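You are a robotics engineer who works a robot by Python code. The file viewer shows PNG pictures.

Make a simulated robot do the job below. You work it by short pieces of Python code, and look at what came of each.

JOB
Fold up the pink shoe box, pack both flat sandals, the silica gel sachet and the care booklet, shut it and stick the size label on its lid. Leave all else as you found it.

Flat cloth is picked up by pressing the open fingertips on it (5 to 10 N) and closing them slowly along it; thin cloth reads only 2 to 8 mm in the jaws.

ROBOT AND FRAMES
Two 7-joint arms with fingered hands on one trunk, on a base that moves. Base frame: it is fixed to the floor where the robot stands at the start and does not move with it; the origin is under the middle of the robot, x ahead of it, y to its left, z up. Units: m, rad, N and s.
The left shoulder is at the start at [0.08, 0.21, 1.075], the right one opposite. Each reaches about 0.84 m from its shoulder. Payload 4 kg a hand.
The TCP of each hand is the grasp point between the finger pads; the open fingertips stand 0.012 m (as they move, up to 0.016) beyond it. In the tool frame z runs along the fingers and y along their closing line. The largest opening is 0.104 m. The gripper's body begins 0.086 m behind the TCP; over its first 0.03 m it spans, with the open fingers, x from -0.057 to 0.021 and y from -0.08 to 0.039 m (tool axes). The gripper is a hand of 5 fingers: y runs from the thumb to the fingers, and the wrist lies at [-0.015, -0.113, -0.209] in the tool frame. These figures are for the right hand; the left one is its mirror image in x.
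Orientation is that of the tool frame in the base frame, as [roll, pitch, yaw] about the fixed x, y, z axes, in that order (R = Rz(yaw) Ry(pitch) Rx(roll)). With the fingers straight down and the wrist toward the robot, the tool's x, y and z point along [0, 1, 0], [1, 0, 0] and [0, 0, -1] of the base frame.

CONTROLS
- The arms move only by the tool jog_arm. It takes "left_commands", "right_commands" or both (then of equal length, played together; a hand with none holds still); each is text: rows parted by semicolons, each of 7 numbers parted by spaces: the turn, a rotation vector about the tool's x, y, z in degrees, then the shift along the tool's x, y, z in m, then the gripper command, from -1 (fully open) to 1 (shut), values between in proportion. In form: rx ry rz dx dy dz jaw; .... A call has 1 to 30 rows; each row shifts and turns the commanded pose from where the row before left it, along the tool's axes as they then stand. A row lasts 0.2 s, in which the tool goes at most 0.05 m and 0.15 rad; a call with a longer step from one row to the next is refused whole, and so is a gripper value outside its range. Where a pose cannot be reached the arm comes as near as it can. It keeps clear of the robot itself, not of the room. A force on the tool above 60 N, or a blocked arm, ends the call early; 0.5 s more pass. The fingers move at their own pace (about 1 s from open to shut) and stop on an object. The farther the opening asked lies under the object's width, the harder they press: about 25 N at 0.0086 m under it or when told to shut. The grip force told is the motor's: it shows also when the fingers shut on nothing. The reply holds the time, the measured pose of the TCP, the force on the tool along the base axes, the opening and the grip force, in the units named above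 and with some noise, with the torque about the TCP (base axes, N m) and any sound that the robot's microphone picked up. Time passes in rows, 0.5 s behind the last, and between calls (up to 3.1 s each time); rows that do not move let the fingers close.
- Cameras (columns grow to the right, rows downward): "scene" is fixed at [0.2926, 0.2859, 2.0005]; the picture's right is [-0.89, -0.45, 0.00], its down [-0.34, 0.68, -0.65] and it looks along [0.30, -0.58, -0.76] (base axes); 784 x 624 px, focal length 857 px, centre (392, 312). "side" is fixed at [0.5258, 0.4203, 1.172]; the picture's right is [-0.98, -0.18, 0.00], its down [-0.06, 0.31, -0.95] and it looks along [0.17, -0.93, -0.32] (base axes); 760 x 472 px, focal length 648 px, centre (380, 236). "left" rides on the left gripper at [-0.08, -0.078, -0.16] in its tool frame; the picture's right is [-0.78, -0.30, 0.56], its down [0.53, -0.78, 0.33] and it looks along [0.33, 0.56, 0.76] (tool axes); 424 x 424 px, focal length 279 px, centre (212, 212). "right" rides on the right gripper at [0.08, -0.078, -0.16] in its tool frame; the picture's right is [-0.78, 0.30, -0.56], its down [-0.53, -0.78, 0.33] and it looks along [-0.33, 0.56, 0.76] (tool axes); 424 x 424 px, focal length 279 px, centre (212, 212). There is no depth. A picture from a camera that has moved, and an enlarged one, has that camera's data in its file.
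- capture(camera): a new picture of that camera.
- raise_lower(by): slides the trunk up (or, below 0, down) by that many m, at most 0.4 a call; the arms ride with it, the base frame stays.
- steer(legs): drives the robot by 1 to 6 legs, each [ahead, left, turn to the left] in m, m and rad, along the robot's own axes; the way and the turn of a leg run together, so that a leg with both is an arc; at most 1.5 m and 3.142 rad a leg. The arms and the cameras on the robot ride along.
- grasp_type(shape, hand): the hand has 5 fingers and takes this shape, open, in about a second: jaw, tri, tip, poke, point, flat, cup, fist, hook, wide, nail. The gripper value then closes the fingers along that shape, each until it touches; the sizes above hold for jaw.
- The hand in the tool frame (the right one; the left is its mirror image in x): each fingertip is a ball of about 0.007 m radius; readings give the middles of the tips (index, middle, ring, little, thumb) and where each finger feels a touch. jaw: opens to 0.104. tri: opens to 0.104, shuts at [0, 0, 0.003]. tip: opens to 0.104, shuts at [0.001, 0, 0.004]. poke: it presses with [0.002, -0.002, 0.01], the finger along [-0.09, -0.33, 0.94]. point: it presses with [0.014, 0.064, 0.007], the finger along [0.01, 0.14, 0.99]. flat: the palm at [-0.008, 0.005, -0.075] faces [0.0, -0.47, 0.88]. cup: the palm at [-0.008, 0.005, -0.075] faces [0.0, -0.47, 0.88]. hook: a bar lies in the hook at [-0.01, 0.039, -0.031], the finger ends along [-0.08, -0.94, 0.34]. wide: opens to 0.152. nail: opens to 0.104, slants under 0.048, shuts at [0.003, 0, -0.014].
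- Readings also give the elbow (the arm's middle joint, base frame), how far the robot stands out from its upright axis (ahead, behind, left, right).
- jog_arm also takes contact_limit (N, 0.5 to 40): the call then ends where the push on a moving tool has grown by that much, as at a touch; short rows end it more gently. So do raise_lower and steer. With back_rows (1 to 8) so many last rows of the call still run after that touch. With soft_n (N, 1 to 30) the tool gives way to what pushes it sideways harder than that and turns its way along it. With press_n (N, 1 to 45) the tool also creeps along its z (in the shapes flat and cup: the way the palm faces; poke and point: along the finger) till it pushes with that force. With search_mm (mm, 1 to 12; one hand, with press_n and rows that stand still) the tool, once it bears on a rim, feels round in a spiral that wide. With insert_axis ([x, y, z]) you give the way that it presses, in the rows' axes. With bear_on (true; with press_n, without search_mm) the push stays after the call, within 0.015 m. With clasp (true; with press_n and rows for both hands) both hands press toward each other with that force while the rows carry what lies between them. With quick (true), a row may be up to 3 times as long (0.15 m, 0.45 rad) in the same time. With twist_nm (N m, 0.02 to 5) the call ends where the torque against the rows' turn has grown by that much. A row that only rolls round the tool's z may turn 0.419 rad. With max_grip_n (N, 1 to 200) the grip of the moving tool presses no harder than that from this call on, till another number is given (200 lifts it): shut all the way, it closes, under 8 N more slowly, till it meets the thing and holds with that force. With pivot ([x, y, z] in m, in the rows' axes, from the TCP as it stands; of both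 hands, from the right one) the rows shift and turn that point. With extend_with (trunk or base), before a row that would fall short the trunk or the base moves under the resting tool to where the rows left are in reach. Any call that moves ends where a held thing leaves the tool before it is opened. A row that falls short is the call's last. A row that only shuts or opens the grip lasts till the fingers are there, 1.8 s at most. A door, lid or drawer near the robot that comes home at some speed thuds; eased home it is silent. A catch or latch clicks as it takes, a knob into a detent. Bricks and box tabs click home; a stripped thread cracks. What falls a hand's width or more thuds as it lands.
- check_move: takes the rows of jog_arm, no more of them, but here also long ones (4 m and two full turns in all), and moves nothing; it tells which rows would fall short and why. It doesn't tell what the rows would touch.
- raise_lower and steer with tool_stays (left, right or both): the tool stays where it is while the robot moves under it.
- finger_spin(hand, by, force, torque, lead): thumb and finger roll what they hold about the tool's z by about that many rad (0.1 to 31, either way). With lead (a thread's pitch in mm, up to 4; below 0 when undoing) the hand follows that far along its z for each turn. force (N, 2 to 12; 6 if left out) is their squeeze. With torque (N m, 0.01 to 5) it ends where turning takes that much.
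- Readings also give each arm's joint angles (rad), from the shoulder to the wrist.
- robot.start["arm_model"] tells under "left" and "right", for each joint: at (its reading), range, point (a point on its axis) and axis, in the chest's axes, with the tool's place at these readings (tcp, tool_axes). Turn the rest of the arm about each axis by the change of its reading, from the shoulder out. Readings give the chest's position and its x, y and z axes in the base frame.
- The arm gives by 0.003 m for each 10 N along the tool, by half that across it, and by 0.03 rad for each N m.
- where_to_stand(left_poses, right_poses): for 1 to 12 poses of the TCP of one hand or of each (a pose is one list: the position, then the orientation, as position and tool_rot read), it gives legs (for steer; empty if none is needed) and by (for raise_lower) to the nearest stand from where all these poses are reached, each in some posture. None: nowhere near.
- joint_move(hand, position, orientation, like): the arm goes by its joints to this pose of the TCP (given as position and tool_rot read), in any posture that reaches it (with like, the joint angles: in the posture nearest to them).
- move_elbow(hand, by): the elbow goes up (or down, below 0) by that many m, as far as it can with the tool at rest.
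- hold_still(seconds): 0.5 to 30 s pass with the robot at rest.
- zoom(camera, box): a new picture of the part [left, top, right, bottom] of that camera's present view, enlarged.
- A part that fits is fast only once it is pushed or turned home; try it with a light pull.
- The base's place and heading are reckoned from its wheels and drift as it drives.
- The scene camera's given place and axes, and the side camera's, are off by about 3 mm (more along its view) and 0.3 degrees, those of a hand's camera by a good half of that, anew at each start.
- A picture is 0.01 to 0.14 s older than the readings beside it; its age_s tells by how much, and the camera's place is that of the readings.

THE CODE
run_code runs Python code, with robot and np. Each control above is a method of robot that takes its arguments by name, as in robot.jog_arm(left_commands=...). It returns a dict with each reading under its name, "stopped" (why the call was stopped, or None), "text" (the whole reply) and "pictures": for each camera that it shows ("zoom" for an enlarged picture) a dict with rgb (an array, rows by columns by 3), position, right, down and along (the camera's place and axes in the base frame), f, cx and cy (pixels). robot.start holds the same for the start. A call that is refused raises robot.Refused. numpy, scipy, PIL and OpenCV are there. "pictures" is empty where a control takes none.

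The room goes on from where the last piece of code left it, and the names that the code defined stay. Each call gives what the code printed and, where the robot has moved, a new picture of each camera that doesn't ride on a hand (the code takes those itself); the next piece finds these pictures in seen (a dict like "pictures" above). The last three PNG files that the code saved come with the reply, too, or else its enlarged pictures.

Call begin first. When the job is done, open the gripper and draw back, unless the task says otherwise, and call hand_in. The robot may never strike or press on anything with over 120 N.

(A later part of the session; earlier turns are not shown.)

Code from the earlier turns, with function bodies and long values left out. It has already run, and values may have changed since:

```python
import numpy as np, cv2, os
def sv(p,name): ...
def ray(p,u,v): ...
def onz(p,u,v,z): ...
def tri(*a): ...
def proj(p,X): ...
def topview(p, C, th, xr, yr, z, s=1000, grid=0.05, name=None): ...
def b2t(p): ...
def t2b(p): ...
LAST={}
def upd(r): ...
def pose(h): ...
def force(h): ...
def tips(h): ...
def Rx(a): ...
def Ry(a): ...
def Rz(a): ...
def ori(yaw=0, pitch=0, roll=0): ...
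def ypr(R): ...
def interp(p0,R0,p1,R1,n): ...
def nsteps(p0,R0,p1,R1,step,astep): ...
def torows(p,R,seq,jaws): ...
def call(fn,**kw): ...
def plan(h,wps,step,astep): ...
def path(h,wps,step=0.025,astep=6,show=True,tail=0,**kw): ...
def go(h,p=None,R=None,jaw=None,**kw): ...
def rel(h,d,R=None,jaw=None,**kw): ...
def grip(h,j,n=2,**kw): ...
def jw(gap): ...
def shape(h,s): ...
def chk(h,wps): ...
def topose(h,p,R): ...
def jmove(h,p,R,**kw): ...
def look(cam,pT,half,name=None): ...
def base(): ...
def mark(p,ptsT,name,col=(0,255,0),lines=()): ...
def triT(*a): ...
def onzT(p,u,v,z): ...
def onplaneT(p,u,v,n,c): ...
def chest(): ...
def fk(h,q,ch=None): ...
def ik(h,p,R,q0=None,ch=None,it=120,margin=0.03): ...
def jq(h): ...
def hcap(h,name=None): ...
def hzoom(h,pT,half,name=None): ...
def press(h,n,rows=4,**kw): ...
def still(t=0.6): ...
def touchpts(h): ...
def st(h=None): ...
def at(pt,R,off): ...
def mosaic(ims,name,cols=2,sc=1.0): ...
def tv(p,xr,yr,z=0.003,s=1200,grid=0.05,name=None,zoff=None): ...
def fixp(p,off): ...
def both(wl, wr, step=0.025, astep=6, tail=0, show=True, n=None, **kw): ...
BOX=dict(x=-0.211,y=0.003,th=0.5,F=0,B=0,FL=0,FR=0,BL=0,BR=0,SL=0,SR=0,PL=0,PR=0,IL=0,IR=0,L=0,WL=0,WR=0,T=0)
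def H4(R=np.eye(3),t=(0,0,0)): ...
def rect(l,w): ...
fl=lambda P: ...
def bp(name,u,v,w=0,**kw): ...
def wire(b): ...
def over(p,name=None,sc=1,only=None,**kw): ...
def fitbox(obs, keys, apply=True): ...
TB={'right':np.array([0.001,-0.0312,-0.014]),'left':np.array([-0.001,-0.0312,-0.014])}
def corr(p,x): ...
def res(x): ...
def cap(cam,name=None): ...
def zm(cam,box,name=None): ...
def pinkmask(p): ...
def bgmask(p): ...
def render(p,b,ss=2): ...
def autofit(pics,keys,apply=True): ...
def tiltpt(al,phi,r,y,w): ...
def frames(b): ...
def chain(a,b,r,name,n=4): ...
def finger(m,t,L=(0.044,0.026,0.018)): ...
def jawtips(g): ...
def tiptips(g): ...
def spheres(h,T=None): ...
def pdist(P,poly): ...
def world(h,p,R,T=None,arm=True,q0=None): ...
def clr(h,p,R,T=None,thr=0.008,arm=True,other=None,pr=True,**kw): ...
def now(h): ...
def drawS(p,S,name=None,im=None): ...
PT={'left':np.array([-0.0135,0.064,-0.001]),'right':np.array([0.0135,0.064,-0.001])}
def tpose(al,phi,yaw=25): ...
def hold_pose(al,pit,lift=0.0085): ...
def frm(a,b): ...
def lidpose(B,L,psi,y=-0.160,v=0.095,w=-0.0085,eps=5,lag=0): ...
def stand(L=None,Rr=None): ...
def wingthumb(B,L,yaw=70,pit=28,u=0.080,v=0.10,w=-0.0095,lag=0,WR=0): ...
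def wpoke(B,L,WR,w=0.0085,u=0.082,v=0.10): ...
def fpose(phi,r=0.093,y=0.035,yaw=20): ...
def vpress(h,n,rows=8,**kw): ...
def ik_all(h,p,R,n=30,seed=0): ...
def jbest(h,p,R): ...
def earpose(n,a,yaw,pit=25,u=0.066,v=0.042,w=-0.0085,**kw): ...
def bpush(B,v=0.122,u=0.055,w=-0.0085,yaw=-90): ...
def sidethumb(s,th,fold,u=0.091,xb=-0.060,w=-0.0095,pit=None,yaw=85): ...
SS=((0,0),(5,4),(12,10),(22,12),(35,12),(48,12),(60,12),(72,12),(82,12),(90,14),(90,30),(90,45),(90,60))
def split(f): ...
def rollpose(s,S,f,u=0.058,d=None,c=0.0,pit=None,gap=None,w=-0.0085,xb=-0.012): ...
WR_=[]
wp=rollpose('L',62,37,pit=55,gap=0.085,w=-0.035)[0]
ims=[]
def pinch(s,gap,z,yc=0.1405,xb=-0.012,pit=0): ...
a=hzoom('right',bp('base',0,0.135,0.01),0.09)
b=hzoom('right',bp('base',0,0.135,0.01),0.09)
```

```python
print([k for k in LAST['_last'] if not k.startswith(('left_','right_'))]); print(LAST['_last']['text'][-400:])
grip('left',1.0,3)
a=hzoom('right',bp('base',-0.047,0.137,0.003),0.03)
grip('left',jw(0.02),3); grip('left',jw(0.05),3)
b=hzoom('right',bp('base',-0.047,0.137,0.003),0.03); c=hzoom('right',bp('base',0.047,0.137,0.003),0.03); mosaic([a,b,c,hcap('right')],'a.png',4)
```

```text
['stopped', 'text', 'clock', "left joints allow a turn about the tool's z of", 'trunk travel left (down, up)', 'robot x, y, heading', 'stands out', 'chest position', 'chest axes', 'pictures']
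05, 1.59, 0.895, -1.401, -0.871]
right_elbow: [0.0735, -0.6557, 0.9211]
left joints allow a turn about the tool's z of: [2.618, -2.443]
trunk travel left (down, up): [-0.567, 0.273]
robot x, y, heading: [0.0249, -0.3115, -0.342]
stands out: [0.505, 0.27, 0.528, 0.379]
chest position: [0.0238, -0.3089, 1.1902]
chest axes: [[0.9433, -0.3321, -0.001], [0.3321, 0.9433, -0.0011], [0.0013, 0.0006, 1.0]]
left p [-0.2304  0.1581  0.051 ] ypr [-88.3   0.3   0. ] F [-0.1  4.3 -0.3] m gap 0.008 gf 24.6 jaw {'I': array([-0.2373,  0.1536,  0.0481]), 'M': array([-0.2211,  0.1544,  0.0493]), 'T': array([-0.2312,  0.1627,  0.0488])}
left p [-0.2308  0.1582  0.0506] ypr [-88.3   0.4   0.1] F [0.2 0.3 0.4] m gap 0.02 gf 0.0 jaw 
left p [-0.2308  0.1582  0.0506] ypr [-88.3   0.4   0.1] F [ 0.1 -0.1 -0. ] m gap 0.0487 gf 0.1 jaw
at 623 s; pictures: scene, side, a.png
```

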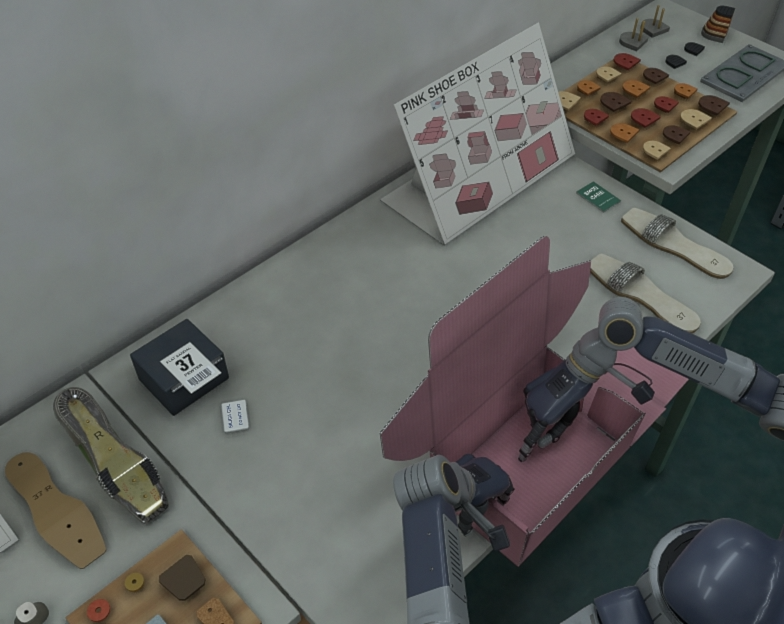

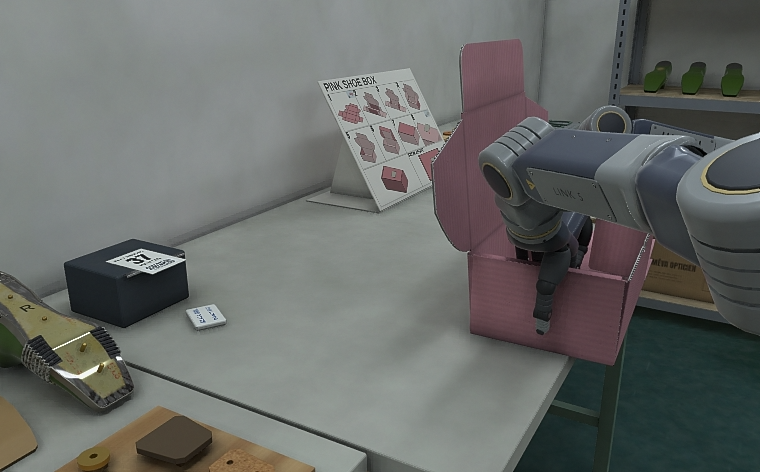

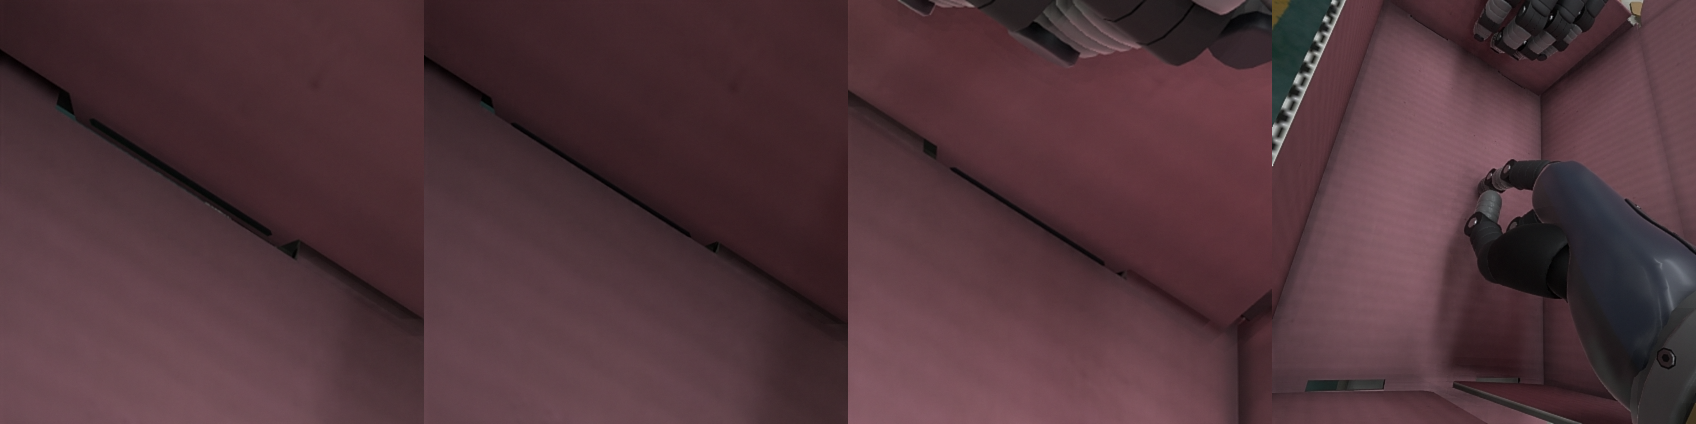

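```python
BOX.update(SL=90,PL=90,IL=90,B=85)
rel('left',[0,0,0.09]); go('left',[-0.30,0.25,0.2],ori(-40,10))
p1=cap('scene');p2=cap('side'); autofit([p1,p2],['x','y','th','B'])
a=look('scene',bp('base',-0.08,0.14,0.105),0.03); b=look('side',bp('base',-0.08,0.14,0.105),0.03); c=look('side',bp('base',0.085,0.14,0.105),0.03)
d=hzoom('left',bp('base',-0.085,0.14,0.105),0.03)
mosaic([a,b,c,d],'a.png',2)
hcap('left','b.png')
```

```text
left p [-0.231   0.156   0.1413] ypr [-88.3   0.4   0.1] F [ 0.  -0.4 -0.4]  gap 0.0485 gf 0.1 jaw 
left p [-0.2991  0.2502  0.1999] ypr [-39.9  10.3   0.1] F [ 0.5 -0.1  0.2]  gap 0.0485 gf 0.0 jaw 
{'x': -0.2146, 'y': 0.0169, 'th': 1.625, 'B': 85.0} 5532
at 626 s; pictures: scene, side, a.png, b.png
```

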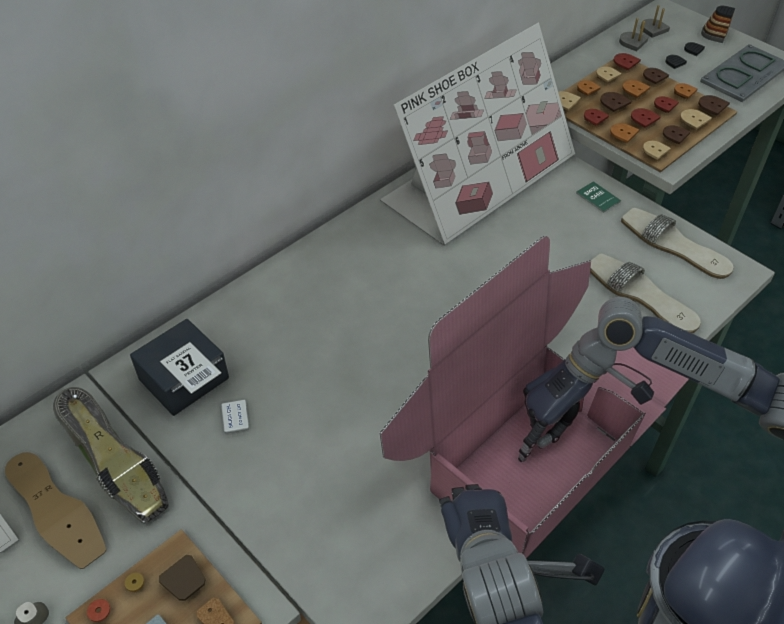

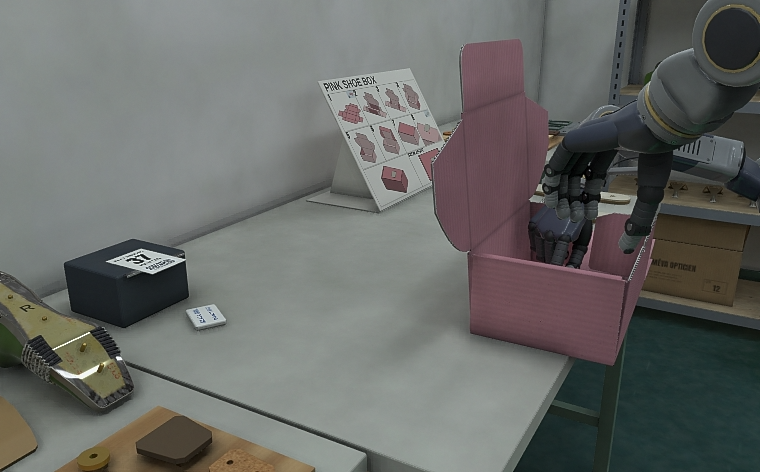

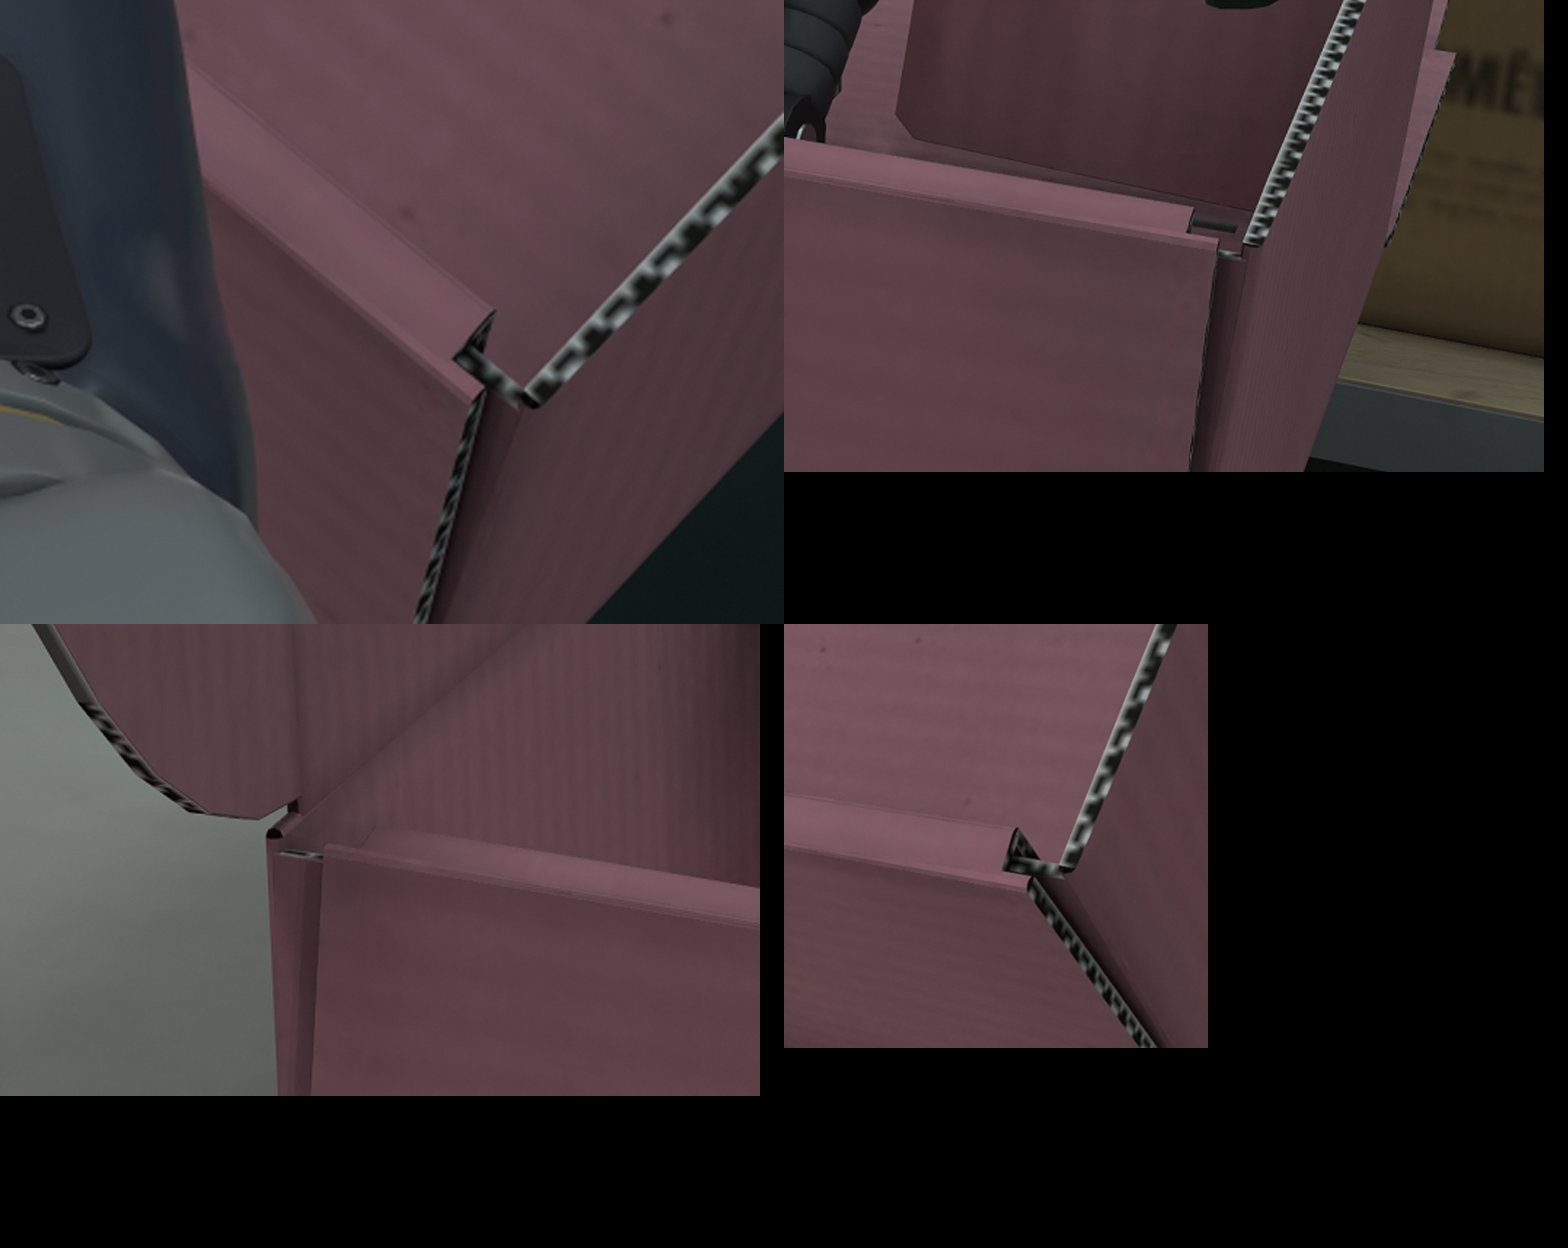

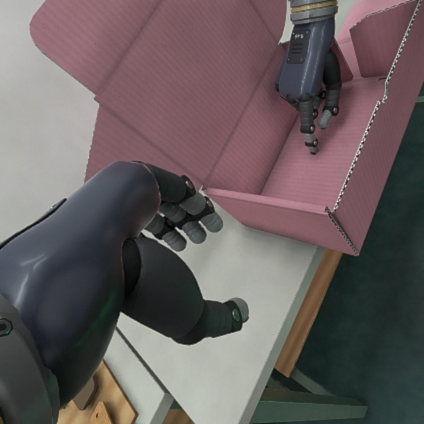

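```python
shape('left','nail'); grip('left',jw(0.046))
R=Rz(BOX['th'])@ori(-90,0)
def ontop(s,z,xb=0.0):
    h='left' if s=='L' else 'right'; sg=1 if s=='L' else -1; R=Rz(BOX['th'])@ori(-sg*90,0)
    return (at(bp('base',xb,sg*0.136,z-0.0015),R,TB[h]),R)
w=ontop('L',0.135); clr('left',*w,other=now('right'),thr=0.02)
path('left',[ontop('L',0.17),w]); path('left',[ontop('L',0.112)],step=0.002,contact_limit=3)
ims=[hzoom('right',bp('base',-0.047,0.137,0.003),0.03)]
for n in (8,15):
    r=press('left',n,8); print(tips('left')[4]); ims.append(hzoom('right',bp('base',-0.047,0.137,0.003),0.03))
print([k for k in r])
rel('left',[0,0,0.02],step=0.005); ims.append(hzoom('right',bp('base',-0.047,0.137,0.003),0.03))
mosaic(ims,'a.png',4)
```

```text
left p [-0.299   0.2505  0.1999] ypr [-40.2  10.3   0.2] F [ 0.1 -0.1  0.2] m gap 0.0459 gf 0.0 nail 
l [-0.217  0.122  0.121] [-88.4  -0.    0. ] T3/PL:17 T3/IL:17 T3/SL:18
left p [-0.2162  0.12    0.1194] ypr [-88.2   0.1  -0.4] F [-0.5  0.7  0.2]  gap 0.0459 gf 0.1 nail 
  >> heard: click, click | stopped in row 10 (left hand): the force on the tool changed by as much as was asked; the commanded pose now lies on the row's line, as far along as the tool got
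left p [-0.2169  0.1229  0.1057] ypr [-88.3  -0.1  -0.1] F [ 1.1 -1.   1.5]  gap 0.0458 gf 0.0 nail {'T': array([-0.215 ,  0.1571,  0.1118])}
left p [-0.2168  0.1222  0.1041] ypr [-88.3  -0.4   0. ] F [0.3 0.2 7. ] m gap 0.0474 gf 0.1 nail {'T': array([-0.2192,  0.1569,  0.1126])}
[-0.2194  0.1525  0.1197]
left p [-0.2182  0.1218  0.1038] ypr [-88.1  -0.7  -0.1] F [ 0.4 -0.  14. ] m gap 0.0473 gf 0.0 nail {'T': array([-0.2208,  0.1565,  0.1119])}
[-0.2208  0.152   0.1196]
['stopped', 'text', 'clock', 'left_position', 'left_tool_rot', 'left_wrist_force', 'left_mean force', 'left_moment', 'left_finger_gap', 'left_grasp_force', 'left_shape', 'left_fingertips', 'left_touch', 'left_joint angles', 'left_elbow', 'right_position', 'right_tool_rot', 'right_wrist_force', 'right_mean force', 'right_still pressing with', 'right_moment', 'right_finger_gap', 'right_grasp_force', 'right_shape', 'right_fingertips', 'right_touch', 'right_joint angles', 'right_elbow', "left joints allow a turn about the tool's z of", 'trunk travel left (down, up)', 'robot x, y, heading', 'stands out', 'chest position', 'chest axes', 'pictures']
left p [-0.2176  0.1226  0.1164] ypr [-88.3  -0.1  -0.1] F [ 0.3  0.1 -0.6]  gap 0.0459 gf 0.0 nail
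at 639 s; pictures: scene, side, a.png
```

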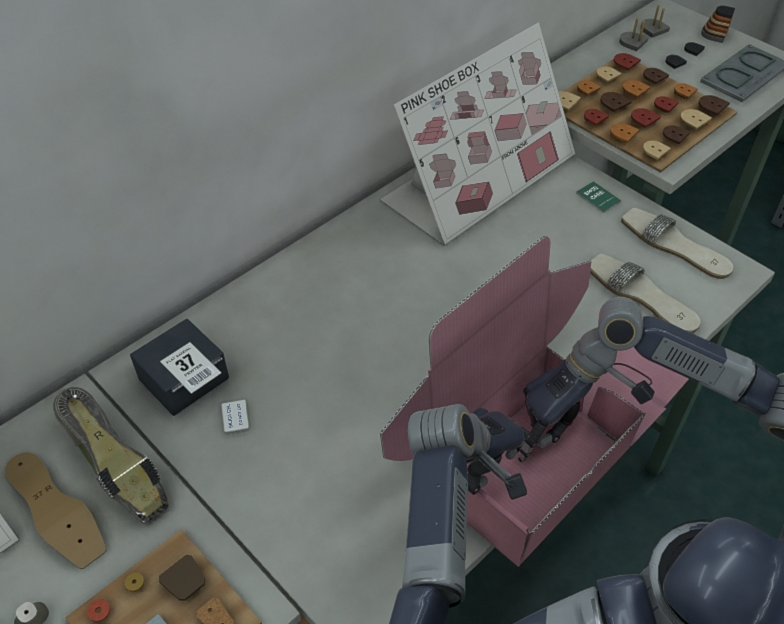

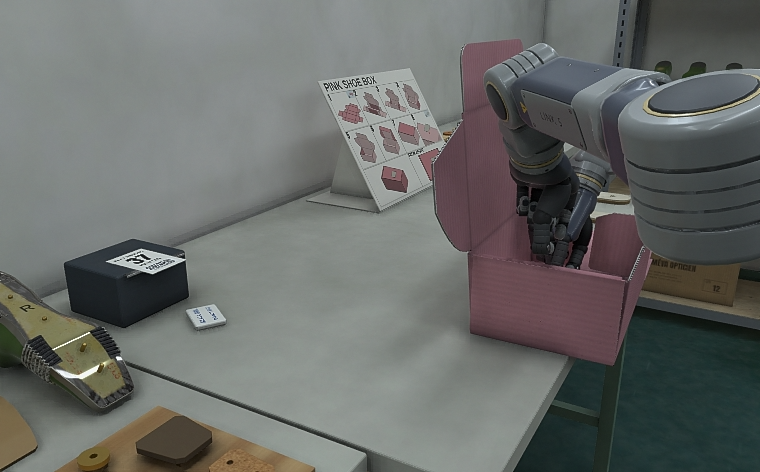

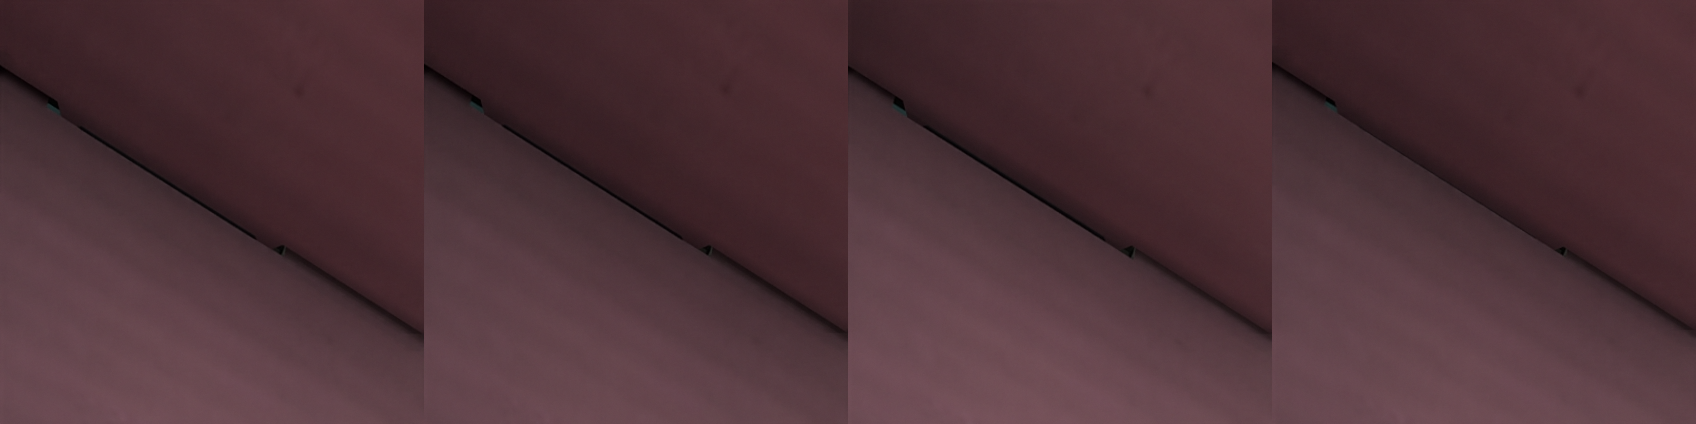

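```python
rel('left',[0,0.02,0.04]); shape('left','jaw'); grip('left',jw(0.045))
w=pinch('L',0.045,0.075); path('left',[(w[0]+[0,0,0.06],w[1]),w],step=0.015)
grip('left',1.0,2,max_grip_n=15)
rel('right',[0,0,0.025],step=0.006); path('right',[(pose('right')[0]+[0,0.0,0.10],),(pose('right')[0]+[-0.03,-0.06,0.15],),([-0.27,-0.30,0.17],ori(85,25))])
p,R=pose('left'); go('left',p+[-0.004,0,0],Rz(-1.8)@R,step=0.001,astep=0.4,tail=2)
grip('left',jw(0.045),max_grip_n=200); rel('left',[0,0,0.09])
p1=cap('scene');p2=cap('side'); BOX.update(x=-0.223,th=0); autofit([p1,p2],['x','y','th','B'])
mosaic([over(p1),over(p2)],'b.png',2,0.9)
```

```text
left p [-0.2191  0.1415  0.1573] ypr [-88.3  -0.   -0.1] F [ 0.7  0.  -0.6]  gap 0.0459 gf 0.0 nail 
left p [-0.2191  0.1414  0.157 ] ypr [-88.3  -0.1  -0.1] F [ 0.1  0.1 -0.2] m gap 0.0456 gf 0.1 jaw 
left p [-0.23    0.1572  0.0741] ypr [-88.8   0.4   0.2] F [-0.5 -0.7  0.9]  gap 0.0457 gf 0.1 jaw 
left p [-0.2304  0.1572  0.0741] ypr [-88.9   0.1   0.1] F [ 0.3 -1.   0.1] m gap 0.0053 gf 15.1 jaw {'I': array([-0.2367,  0.1536,  0.0696]), 'M': array([-0.2195,  0.1547,  0.0704]), 'R': array([-0.202 ,  0.155 ,  0.0737]), 'L': array([-0.187 ,  0.1555,  0.0857]), 'T': array([-0.2311,  0.1636,  0.0712])}
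right p [-0.1975 -0.0499  0.028 ] ypr [75.2 -5.1 -0.2] F [-0.6  0.2  0.4]  gap 0.0003 gf 0.1 point 
right p [-0.271  -0.2991  0.1706] ypr [84.9 25.  -0.1] F [-0.3  0.3  0.3]  gap 0.0003 gf 0.0 point 
left p [-0.2329  0.1587  0.075 ] ypr [-90.4   0.1   0.1] F [1.1 0.5 1.6] m gap 0.0053 gf 14.2 jaw {'I': array([-0.2391,  0.1544,  0.0709]), 'M': array([-0.222 ,  0.1551,  0.0725]), 'R': array([-0.2058,  0.1566,  0.075 ]), 'L': array([-0.1913,  0.1575,  0.087 ]), 'T': array([-0.2326,  0.165 ,  0.0723])}
left p [-0.2336  0.1579  0.0745] ypr [-90.4   0.1   0.1] F [0.1 0.1 0.4] m gap 0.0433 gf 0.1 jaw 
left p [-0.2353  0.1575  0.166 ] ypr [-90.4   0.    0.1] F [-0.1  0.3 -0.3]  gap 0.0433 gf 0.2 jaw 
{'x': -0.2132, 'y': 0.0161, 'th': 3.75, 'B': 84.75} 6414
at 658 s; pictures: scene, side, b.png
```

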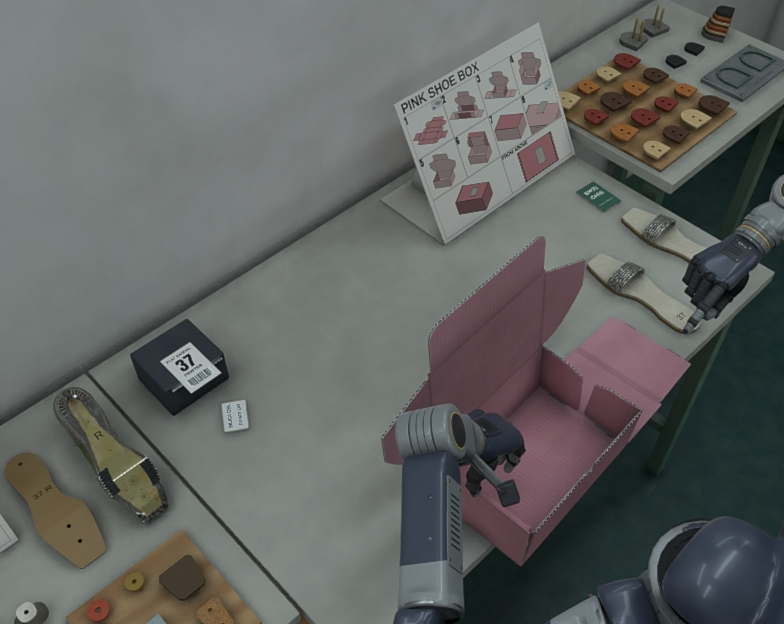

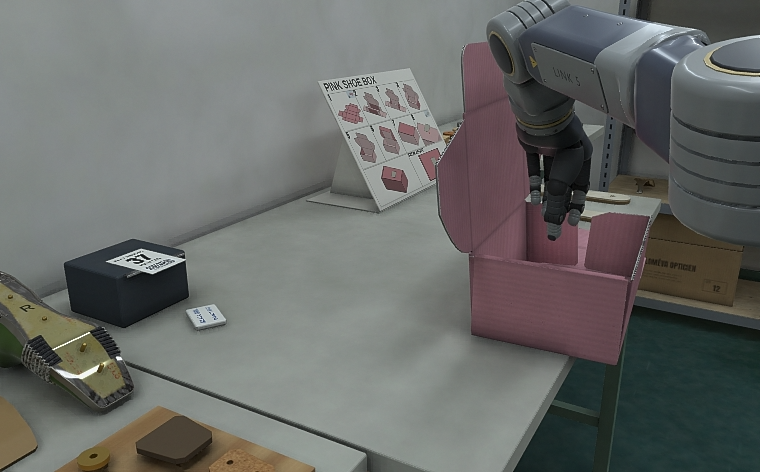

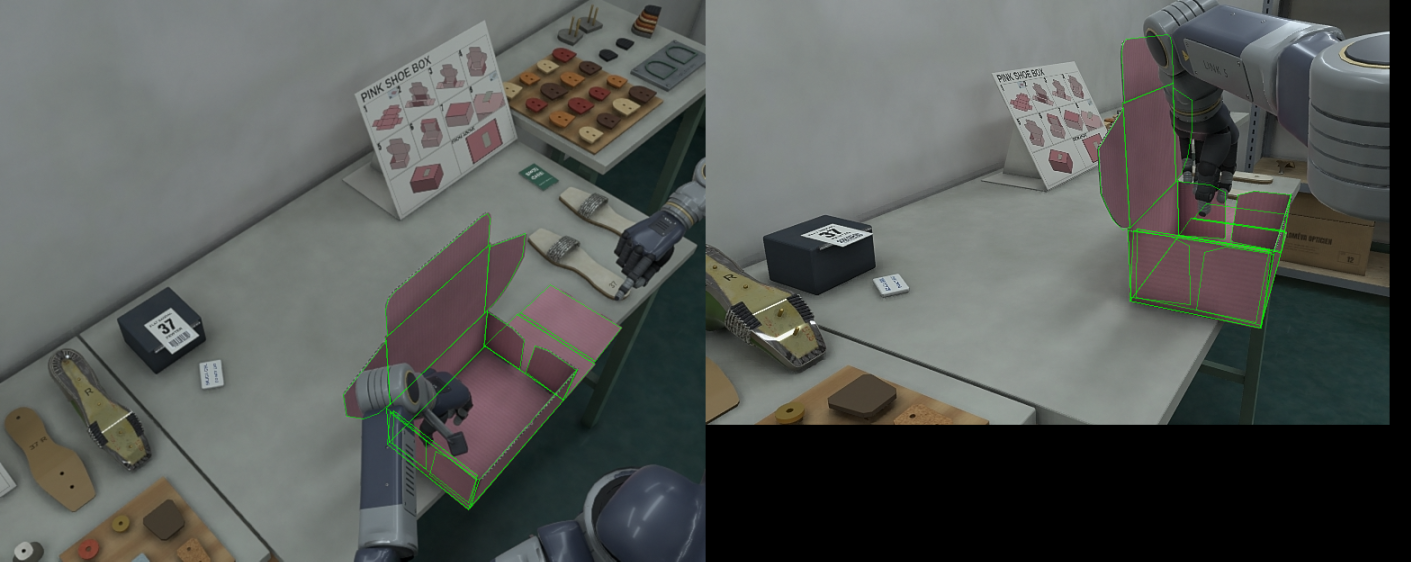

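```python
rel('left',[0,0,-0.091],step=0.015); grip('left',1.0,2,max_grip_n=15)
p,R=pose('left'); go('left',p+[-0.002,0,0],Rz(-4.5)@R,step=0.001,astep=0.4,tail=2)
grip('left',jw(0.045),max_grip_n=200); rel('left',[0,0,0.09])
p1=cap('scene');p2=cap('side'); BOX.update(x=-0.223,th=0); autofit([p1,p2],['x','y','th','B'])
shape('left','point')
R=Rz(BOX['th'])@ori(-77,-5); wh=(at(bp('base',0.018,0.002,0.0095),R,PT['left']),R)
clr('left',*wh,'point',thr=0.02)
print(bp('IR',0.104,-0.082))
```

```text
left p [-0.233   0.1587  0.0735] ypr [-90.4   0.1   0.1] F [ 0.3  0.3 -0.2]  gap 0.0433 gf 0.0 jaw 
left p [-0.2332  0.1589  0.0738] ypr [-90.4   0.1   0.1] F [0.  0.1 0.2] m gap 0.0059 gf 14.5 jaw {'I': array([-0.2393,  0.1562,  0.0693]), 'M': array([-0.2229,  0.1567,  0.0711]), 'R': array([-0.2067,  0.1576,  0.0724]), 'T': array([-0.2335,  0.166 ,  0.0711])}
left p [-0.2357  0.1591  0.0747] ypr [-94.8   0.1   0.1] F [1.  0.4 1.6] m gap 0.0027 gf 15.1 jaw {'I': array([-0.2439,  0.1552,  0.071 ]), 'M': array([-0.2258,  0.1571,  0.0711]), 'R': array([-0.2096,  0.1583,  0.0744]), 'T': array([-0.2354,  0.166 ,  0.071 ])}
left p [-0.2352  0.1571  0.0746] ypr [-94.9   0.    0.1] F [ 0.3 -0.1  0.7] m gap 0.0431 gf 0.0 jaw 
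left p [-0.2367  0.16    0.1656] ypr [-94.9   0.    0.1] F [ 0.1  0.3 -0.4]  gap 0.0431 gf 0.0 jaw 
{'x': -0.214, 'y': 0.0176, 'th': 4.5625, 'B': 84.75} 6609
l [-0.203  0.086  0.016] [-72.4  -5.    0. ] I3/base:1 I3/table:4 T0/IL:15 T0/PL:15 palm/PL:17 palm/IL:17 I2/base:18 knuck/B:19
[-0.267  -0.3493  0.0015]
at 669 s; pictures: scene, side
```

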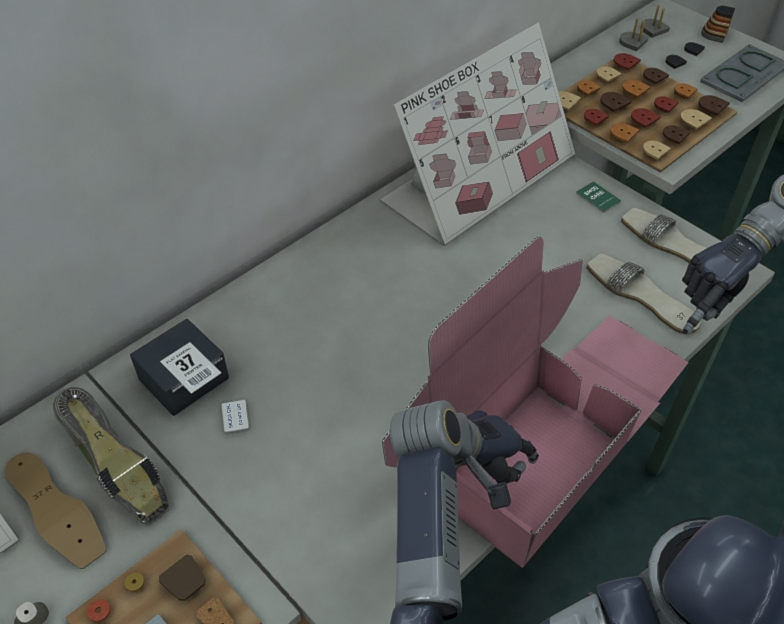

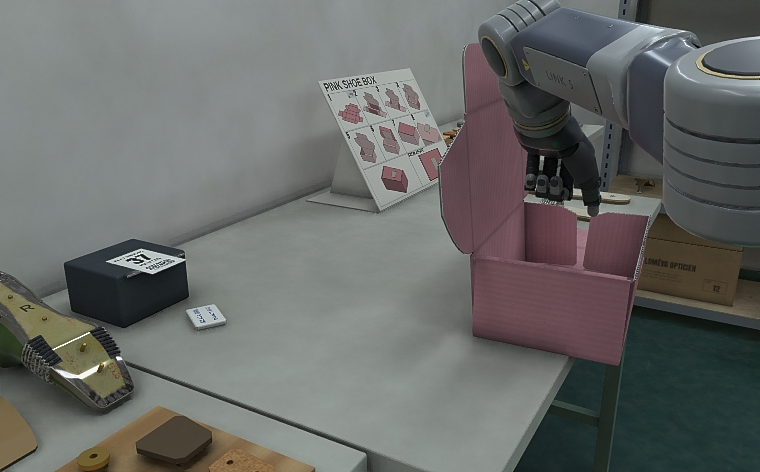

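```python
R=ori(10,-5); e=bp('IR',0.04,0.085); print(e)
w=(at([e[0]+0.02,e[1],0.03],R,PT['right']),R); clr('right',*w,'point',thr=0.03)
path('right',[(w[0]+[0,0,0.08],R),w]); go('right',w[0]+[0,0,-0.02],step=0.005,show=False); vpress('right',2,6)
rel('right',[-0.042,0,0],step=0.003,press_n=2,tail=2); rel('right',[0.006,0,0.05])
p1=cap('scene');p2=cap('side'); BOX.update(x=-0.223,th=0); autofit([p1,p2],['x','y','th','B']); print(bp('IR',0.104,-0.082))
mosaic([over(p1),over(p2)],'b.png',2,0.9)
```

```text
[-0.1056 -0.2722  0.0015]
r [-0.146 -0.297  0.035] [10. -5. -0.] I3/table:23 I3/IR:27
right p [-0.1456 -0.2971  0.0357] ypr [10.5 -5.2 -0.1] F [-0.2 -0.2  0.4]  gap 0.0003 gf 0.0 point 
right p [-0.1461 -0.2967  0.0112] ypr [10.5 -4.8  0.1] F [-0.5  0.1  0.9] m gap 0.0003 gf 0.0 point {'I': array([-0.0853, -0.2707,  0.0009])}
right p [-0.1877 -0.2981  0.0118] ypr [10.4 -4.7  0.1] F [ 1.3 -0.4  2.7] m gap 0.0958 gf 0.0 point {'I': array([-0.1295, -0.2737,  0.0004])}
right p [-0.1813 -0.2963  0.0609] ypr [10.4 -4.8  0.1] F [ 0.7 -0.7  0.2]  gap 0.0 gf 0.1 point 
{'x': -0.2235, 'y': 0.0206, 'th': 0.375, 'B': 84.75} 7470
[-0.3031 -0.3414  0.0015]
at 681 s; pictures: scene, side, b.png
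```

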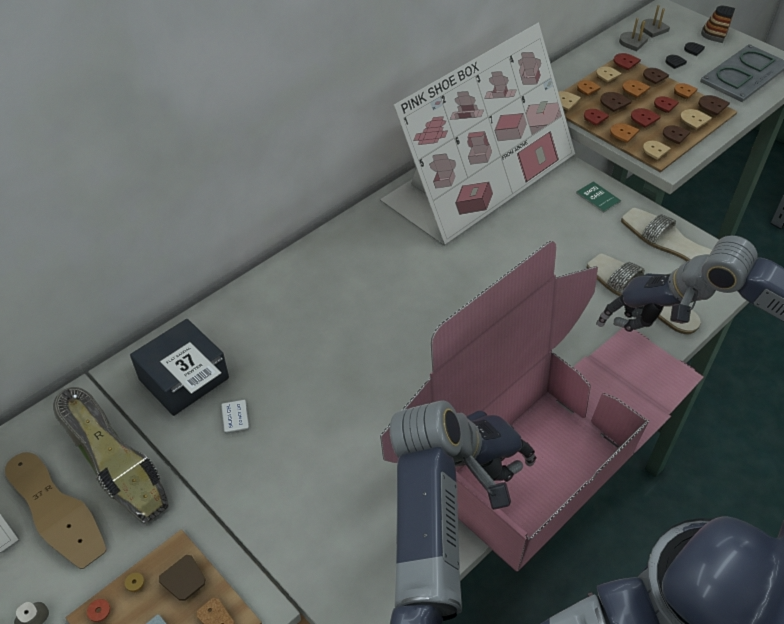

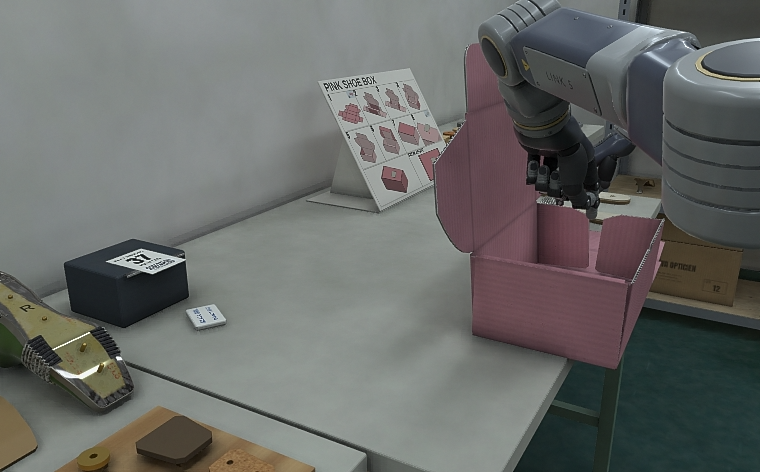

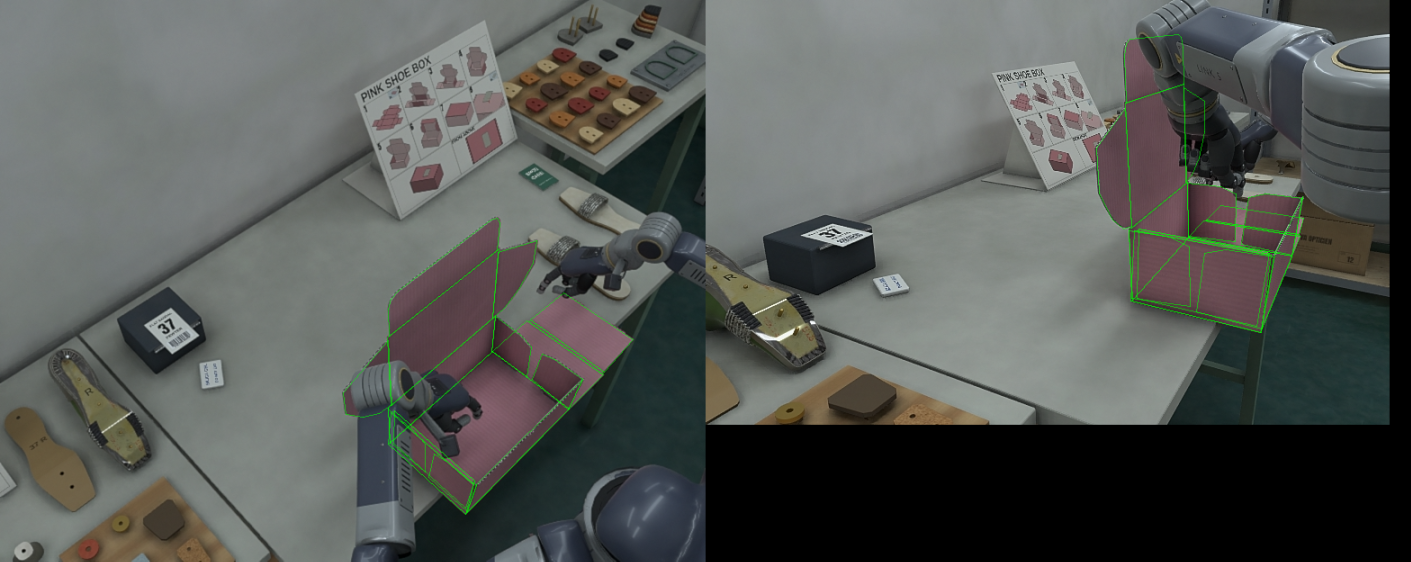

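```python
R=Rz(BOX['th'])@ori(-77,-5); wh=(at(bp('base',0.020,0.002,0.0095),R,PT['left']),R)
path('left',[(wh[0]+[0,0,0.14],R),(wh[0]+[0,0,0.02],R)]); go('left',wh[0]+[0,0,0.002],step=0.006,show=False); vpress('left',16,10,bear_on=True)
path('right',[(pose('right')[0]+[-0.03,-0.02,0.05],),([-0.27,-0.32,0.11],ori(85,30))]); shape('right','nail'); grip('right',jw(0.046))
o=now('left')
Ws=[sidethumb('R',*a,xb=-0.063) for a in SS]
for w,(a,f) in zip(Ws,SS): clr('right',*w,'nail',other=o,SR=a,PR=f/2,IR=f/2,thr=0.008)
w0=sidethumb('R',0,0,w=-0.0135,xb=-0.063); wp=sidethumb('R',0,0,u=0.126,w=-0.0135,xb=-0.063)
chk('right',[(wp[0]+[0,0,0.05],wp[1]),wp,w0]+Ws)
path('right',[(wp[0]+[0,0,0.05],wp[1])]); a=hcap('right')
over(a,'a.png',sc=2); tv(a,(-0.36,-0.1),(-0.45,-0.15),s=2500,grid=0.02,name='b.png')
print(bp('IR',0.104,-0.082),bp('SR',0.107,-0.089),tips('right')[4])
```

```text
left p [-0.2063  0.0877  0.0346] ypr [-76.7  -4.9  -0.1] F [ 0.2 -0.2 -0.2]  gap 0.0001 gf 0.1 point 
left p [-0.2054  0.086   0.0108] ypr [-76.6  -2.7  -0.2] F [-1.3  4.8 13.3] m gap 0.0961 gf 0.0 point {'I': array([-0.2048,  0.0175,  0.0018])}
right p [-0.269  -0.3196  0.108 ] ypr [84.4 30.1  0.4] F [ 0.7 -0.3  0.7]  gap 0.0 gf 0.0 point 
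right p [-0.2695 -0.3197  0.1082] ypr [84.4 30.1  0.4] F [ 0.  -0.2 -0.1] m gap 0.0465 gf 0.0 nail 
r [-0.28  -0.294 -0.005] [85.4 30.   0. ] T3/IR:-0 T2/IR:7
r [-0.28  -0.294  0.019] [85.4 27.7  0. ] T3/IR:-0
r [-0.281 -0.289  0.051] [85.4 24.  -0. ] T3/IR:-0
r [-0.281 -0.276  0.084] [85.4 18.  -0. ] T3/IR:-0
r [-0.281 -0.252  0.12 ] [85.4 11.5 -0. ] T3/IR:-0
r [-0.281 -0.221  0.15 ] [85.4  5.  -0. ] T3/IR:-0
r [-0.281 -0.186  0.17 ] [85.4 -0.   0. ] T3/IR:-0
r [-0.282 -0.146  0.186] [85.4 -0.   0. ] T3/IR:-0
r [-0.282 -0.111  0.192] [85.4 -0.   0. ] T3/IR:-0
r [-0.282 -0.079  0.192] [85.4 -0.   0. ] T3/IR:-0
r [-0.282 -0.054  0.184] [85.4 -1.6  0. ] T3/IR:-0
r [-0.283 -0.033  0.17 ] [85.4 -4.   0. ] T3/IR:-0
r [-0.283 -0.016  0.151] [85.4 -6.4  0. ] T3/IR:-0
every row is in reach
right fingertips at the last pose, as now bent (base frame): [[0.351, -0.442, 0.941], [0.348, -0.473, 0.978], [0.362, -0.481, 0.987], [0.372, -0.486, 0.993], [0.327, -0.496, 0.948]]
right p [-0.2805 -0.33    0.0438] ypr [85.5 29.9 -0.1] F [ 0.7 -0.7  0.6]  gap 0.046 gf 0.1 nail 
[-0.3031 -0.3414  0.0015] [-0.3109 -0.2305  0.0015] [-0.2839 -0.3642  0.0416]
at 695 s; pictures: scene, side, a.png, b.png
```

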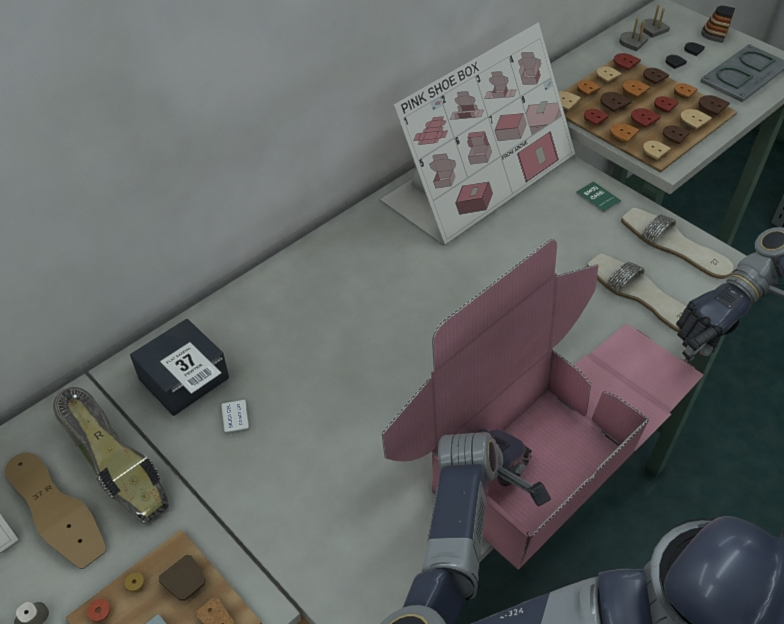

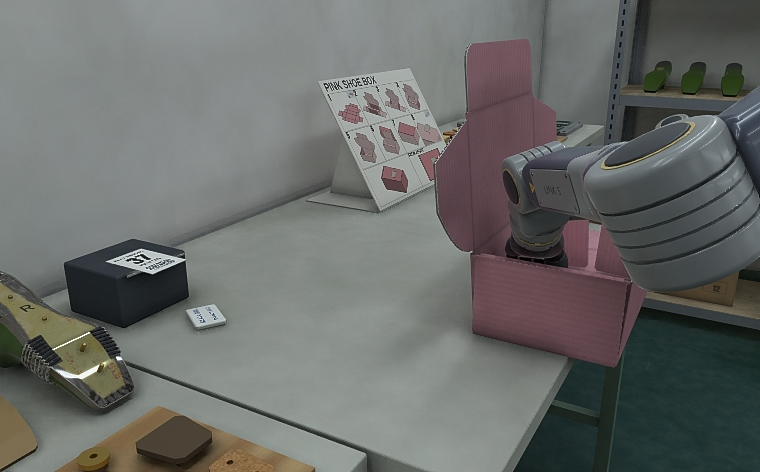

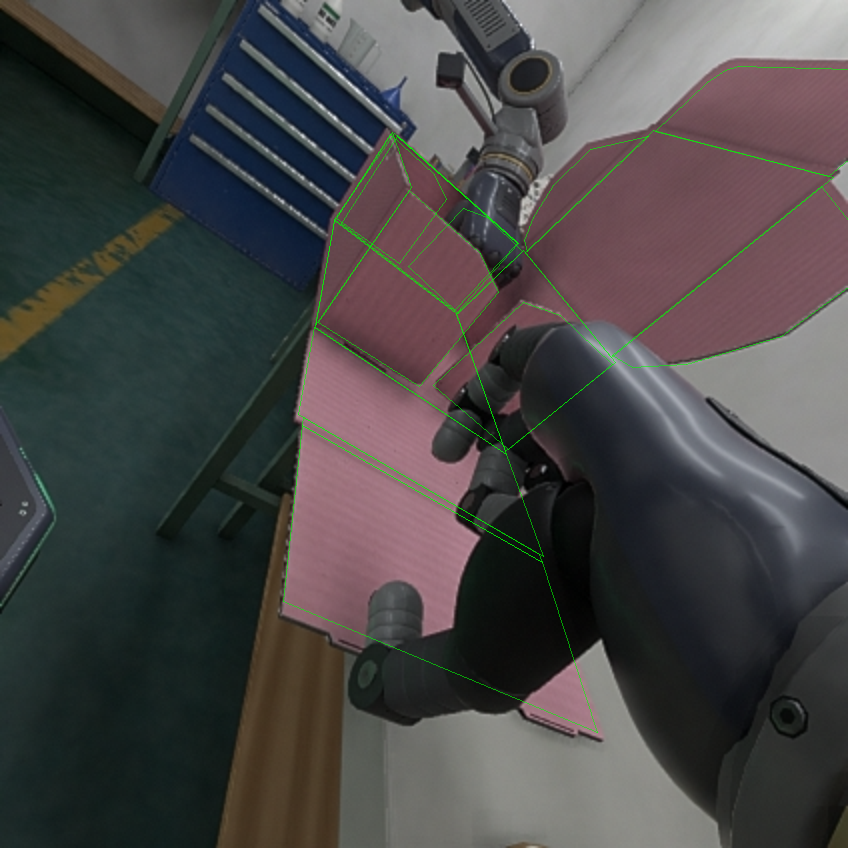

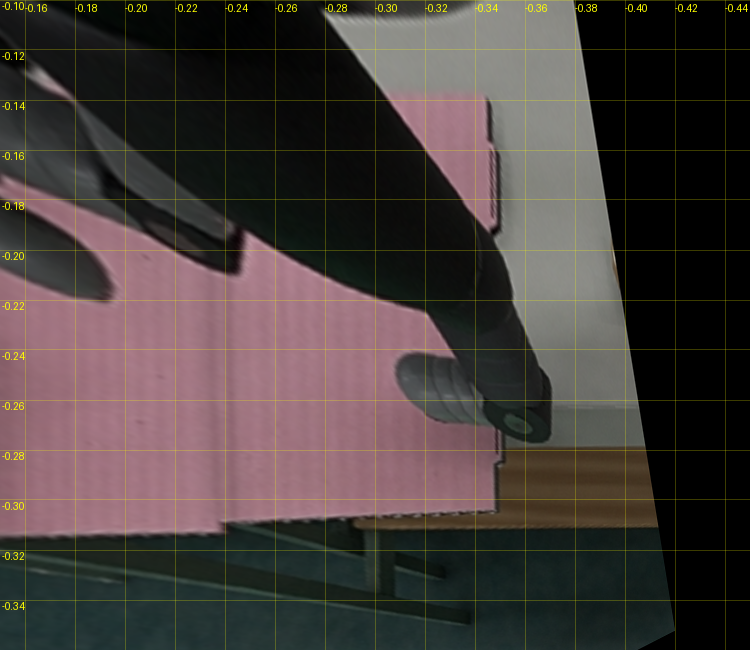

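```python
d=np.array([-0.002,-0.005,0.001])
path('right',[(wp[0]+d,wp[1])],step=0.01,contact_limit=4); path('right',[(w0[0]+d,w0[1])],step=0.006,tail=2)
p1=cap('scene');p2=cap('side'); autofit([p1,p2],['x','y','th'])
Ws=[sidethumb('R',*a,xb=-0.063) for a in SS]
Wd=[(w[0]+d*max(0,1-a/70),w[1]) for w,(a,f) in zip(Ws,SS)]
ims=[]
for seg in (Wd[0:3],Wd[3:5],Wd[5:7],Wd[7:9],Wd[9:11],Wd[11:13]):
    r=path('right',seg,step=0.008,astep=4,tail=4)
    ims.append(look('scene',[-0.22,-0.16,0.1],0.15))
    if r['stopped'] or np.linalg.norm(LAST['_last']['right_mean force'])>3 or not touchpts('right'): break
mosaic(ims,'a.png',3,0.66); st('left')
```

```text
right p [-0.2827 -0.3346 -0.0076] ypr [85.6 29.8 -0.1] F [ 0.8 -0.5  0.3]  gap 0.046 gf 0.2 nail 
right p [-0.2812 -0.2989 -0.0066] ypr [85.3 30.2  0.4] F [-1.  -1.1  0.4] m gap 0.0461 gf 0.0 nail {'T': array([-0.2795, -0.3518,  0.0017])}
{'x': -0.2225, 'y': 0.0166, 'th': 0.375} 8585
right p [-0.2822 -0.2952  0.0507] ypr [85.4 24.3 -0.2] F [-0.  -0.3 -0.6] m gap 0.0461 gf 0.1 nail {'T': array([-0.2862, -0.3269,  0.0581])}
right p [-0.2792 -0.2597  0.1189] ypr [85.4 11.4 -0.1] F [-0.1 -0.2 -0.8] m gap 0.0463 gf 0.0 nail {'T': array([-0.2826, -0.2872,  0.1311])}
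right p [-0.2809 -0.1915  0.172 ] ypr [85.4 -0.  -0. ] F [-0.2 -0.4 -0.3] m gap 0.0463 gf 0.0 nail {'T': array([-0.2836, -0.2152,  0.1887])}
right p [-0.2809 -0.1148  0.1905] ypr [85.4 -0.  -0. ] F [-0.4 -0.4 -0.1] m gap 0.0462 gf 0.1 nail {'T': array([-0.2851, -0.1391,  0.204 ])}
right p [-0.2803 -0.0561  0.1833] ypr [84.9 -1.6 -0.1] F [ 0.2 -1.   0.6] m gap 0.0463 gf 0.0 nail {'T': array([-0.2802, -0.0822,  0.1902])}
right p [-0.2834 -0.0204  0.1518] ypr [85.3 -6.6  0. ] F [ 0.4 -0.7  1.4] m gap 0.0462 gf 0.1 nail {'T': array([-0.2836, -0.0459,  0.1613])}
left p [-0.2036  0.0835  0.0099] ypr [-76.4  -2.2  -0.2] F [ 1.4 -2.5 16.2] m gap 0.0 gf 0.1 point {'I': array([-0.2018,  0.014 ,  0.0023])}
at 718 s; pictures: scene, side, a.png
```

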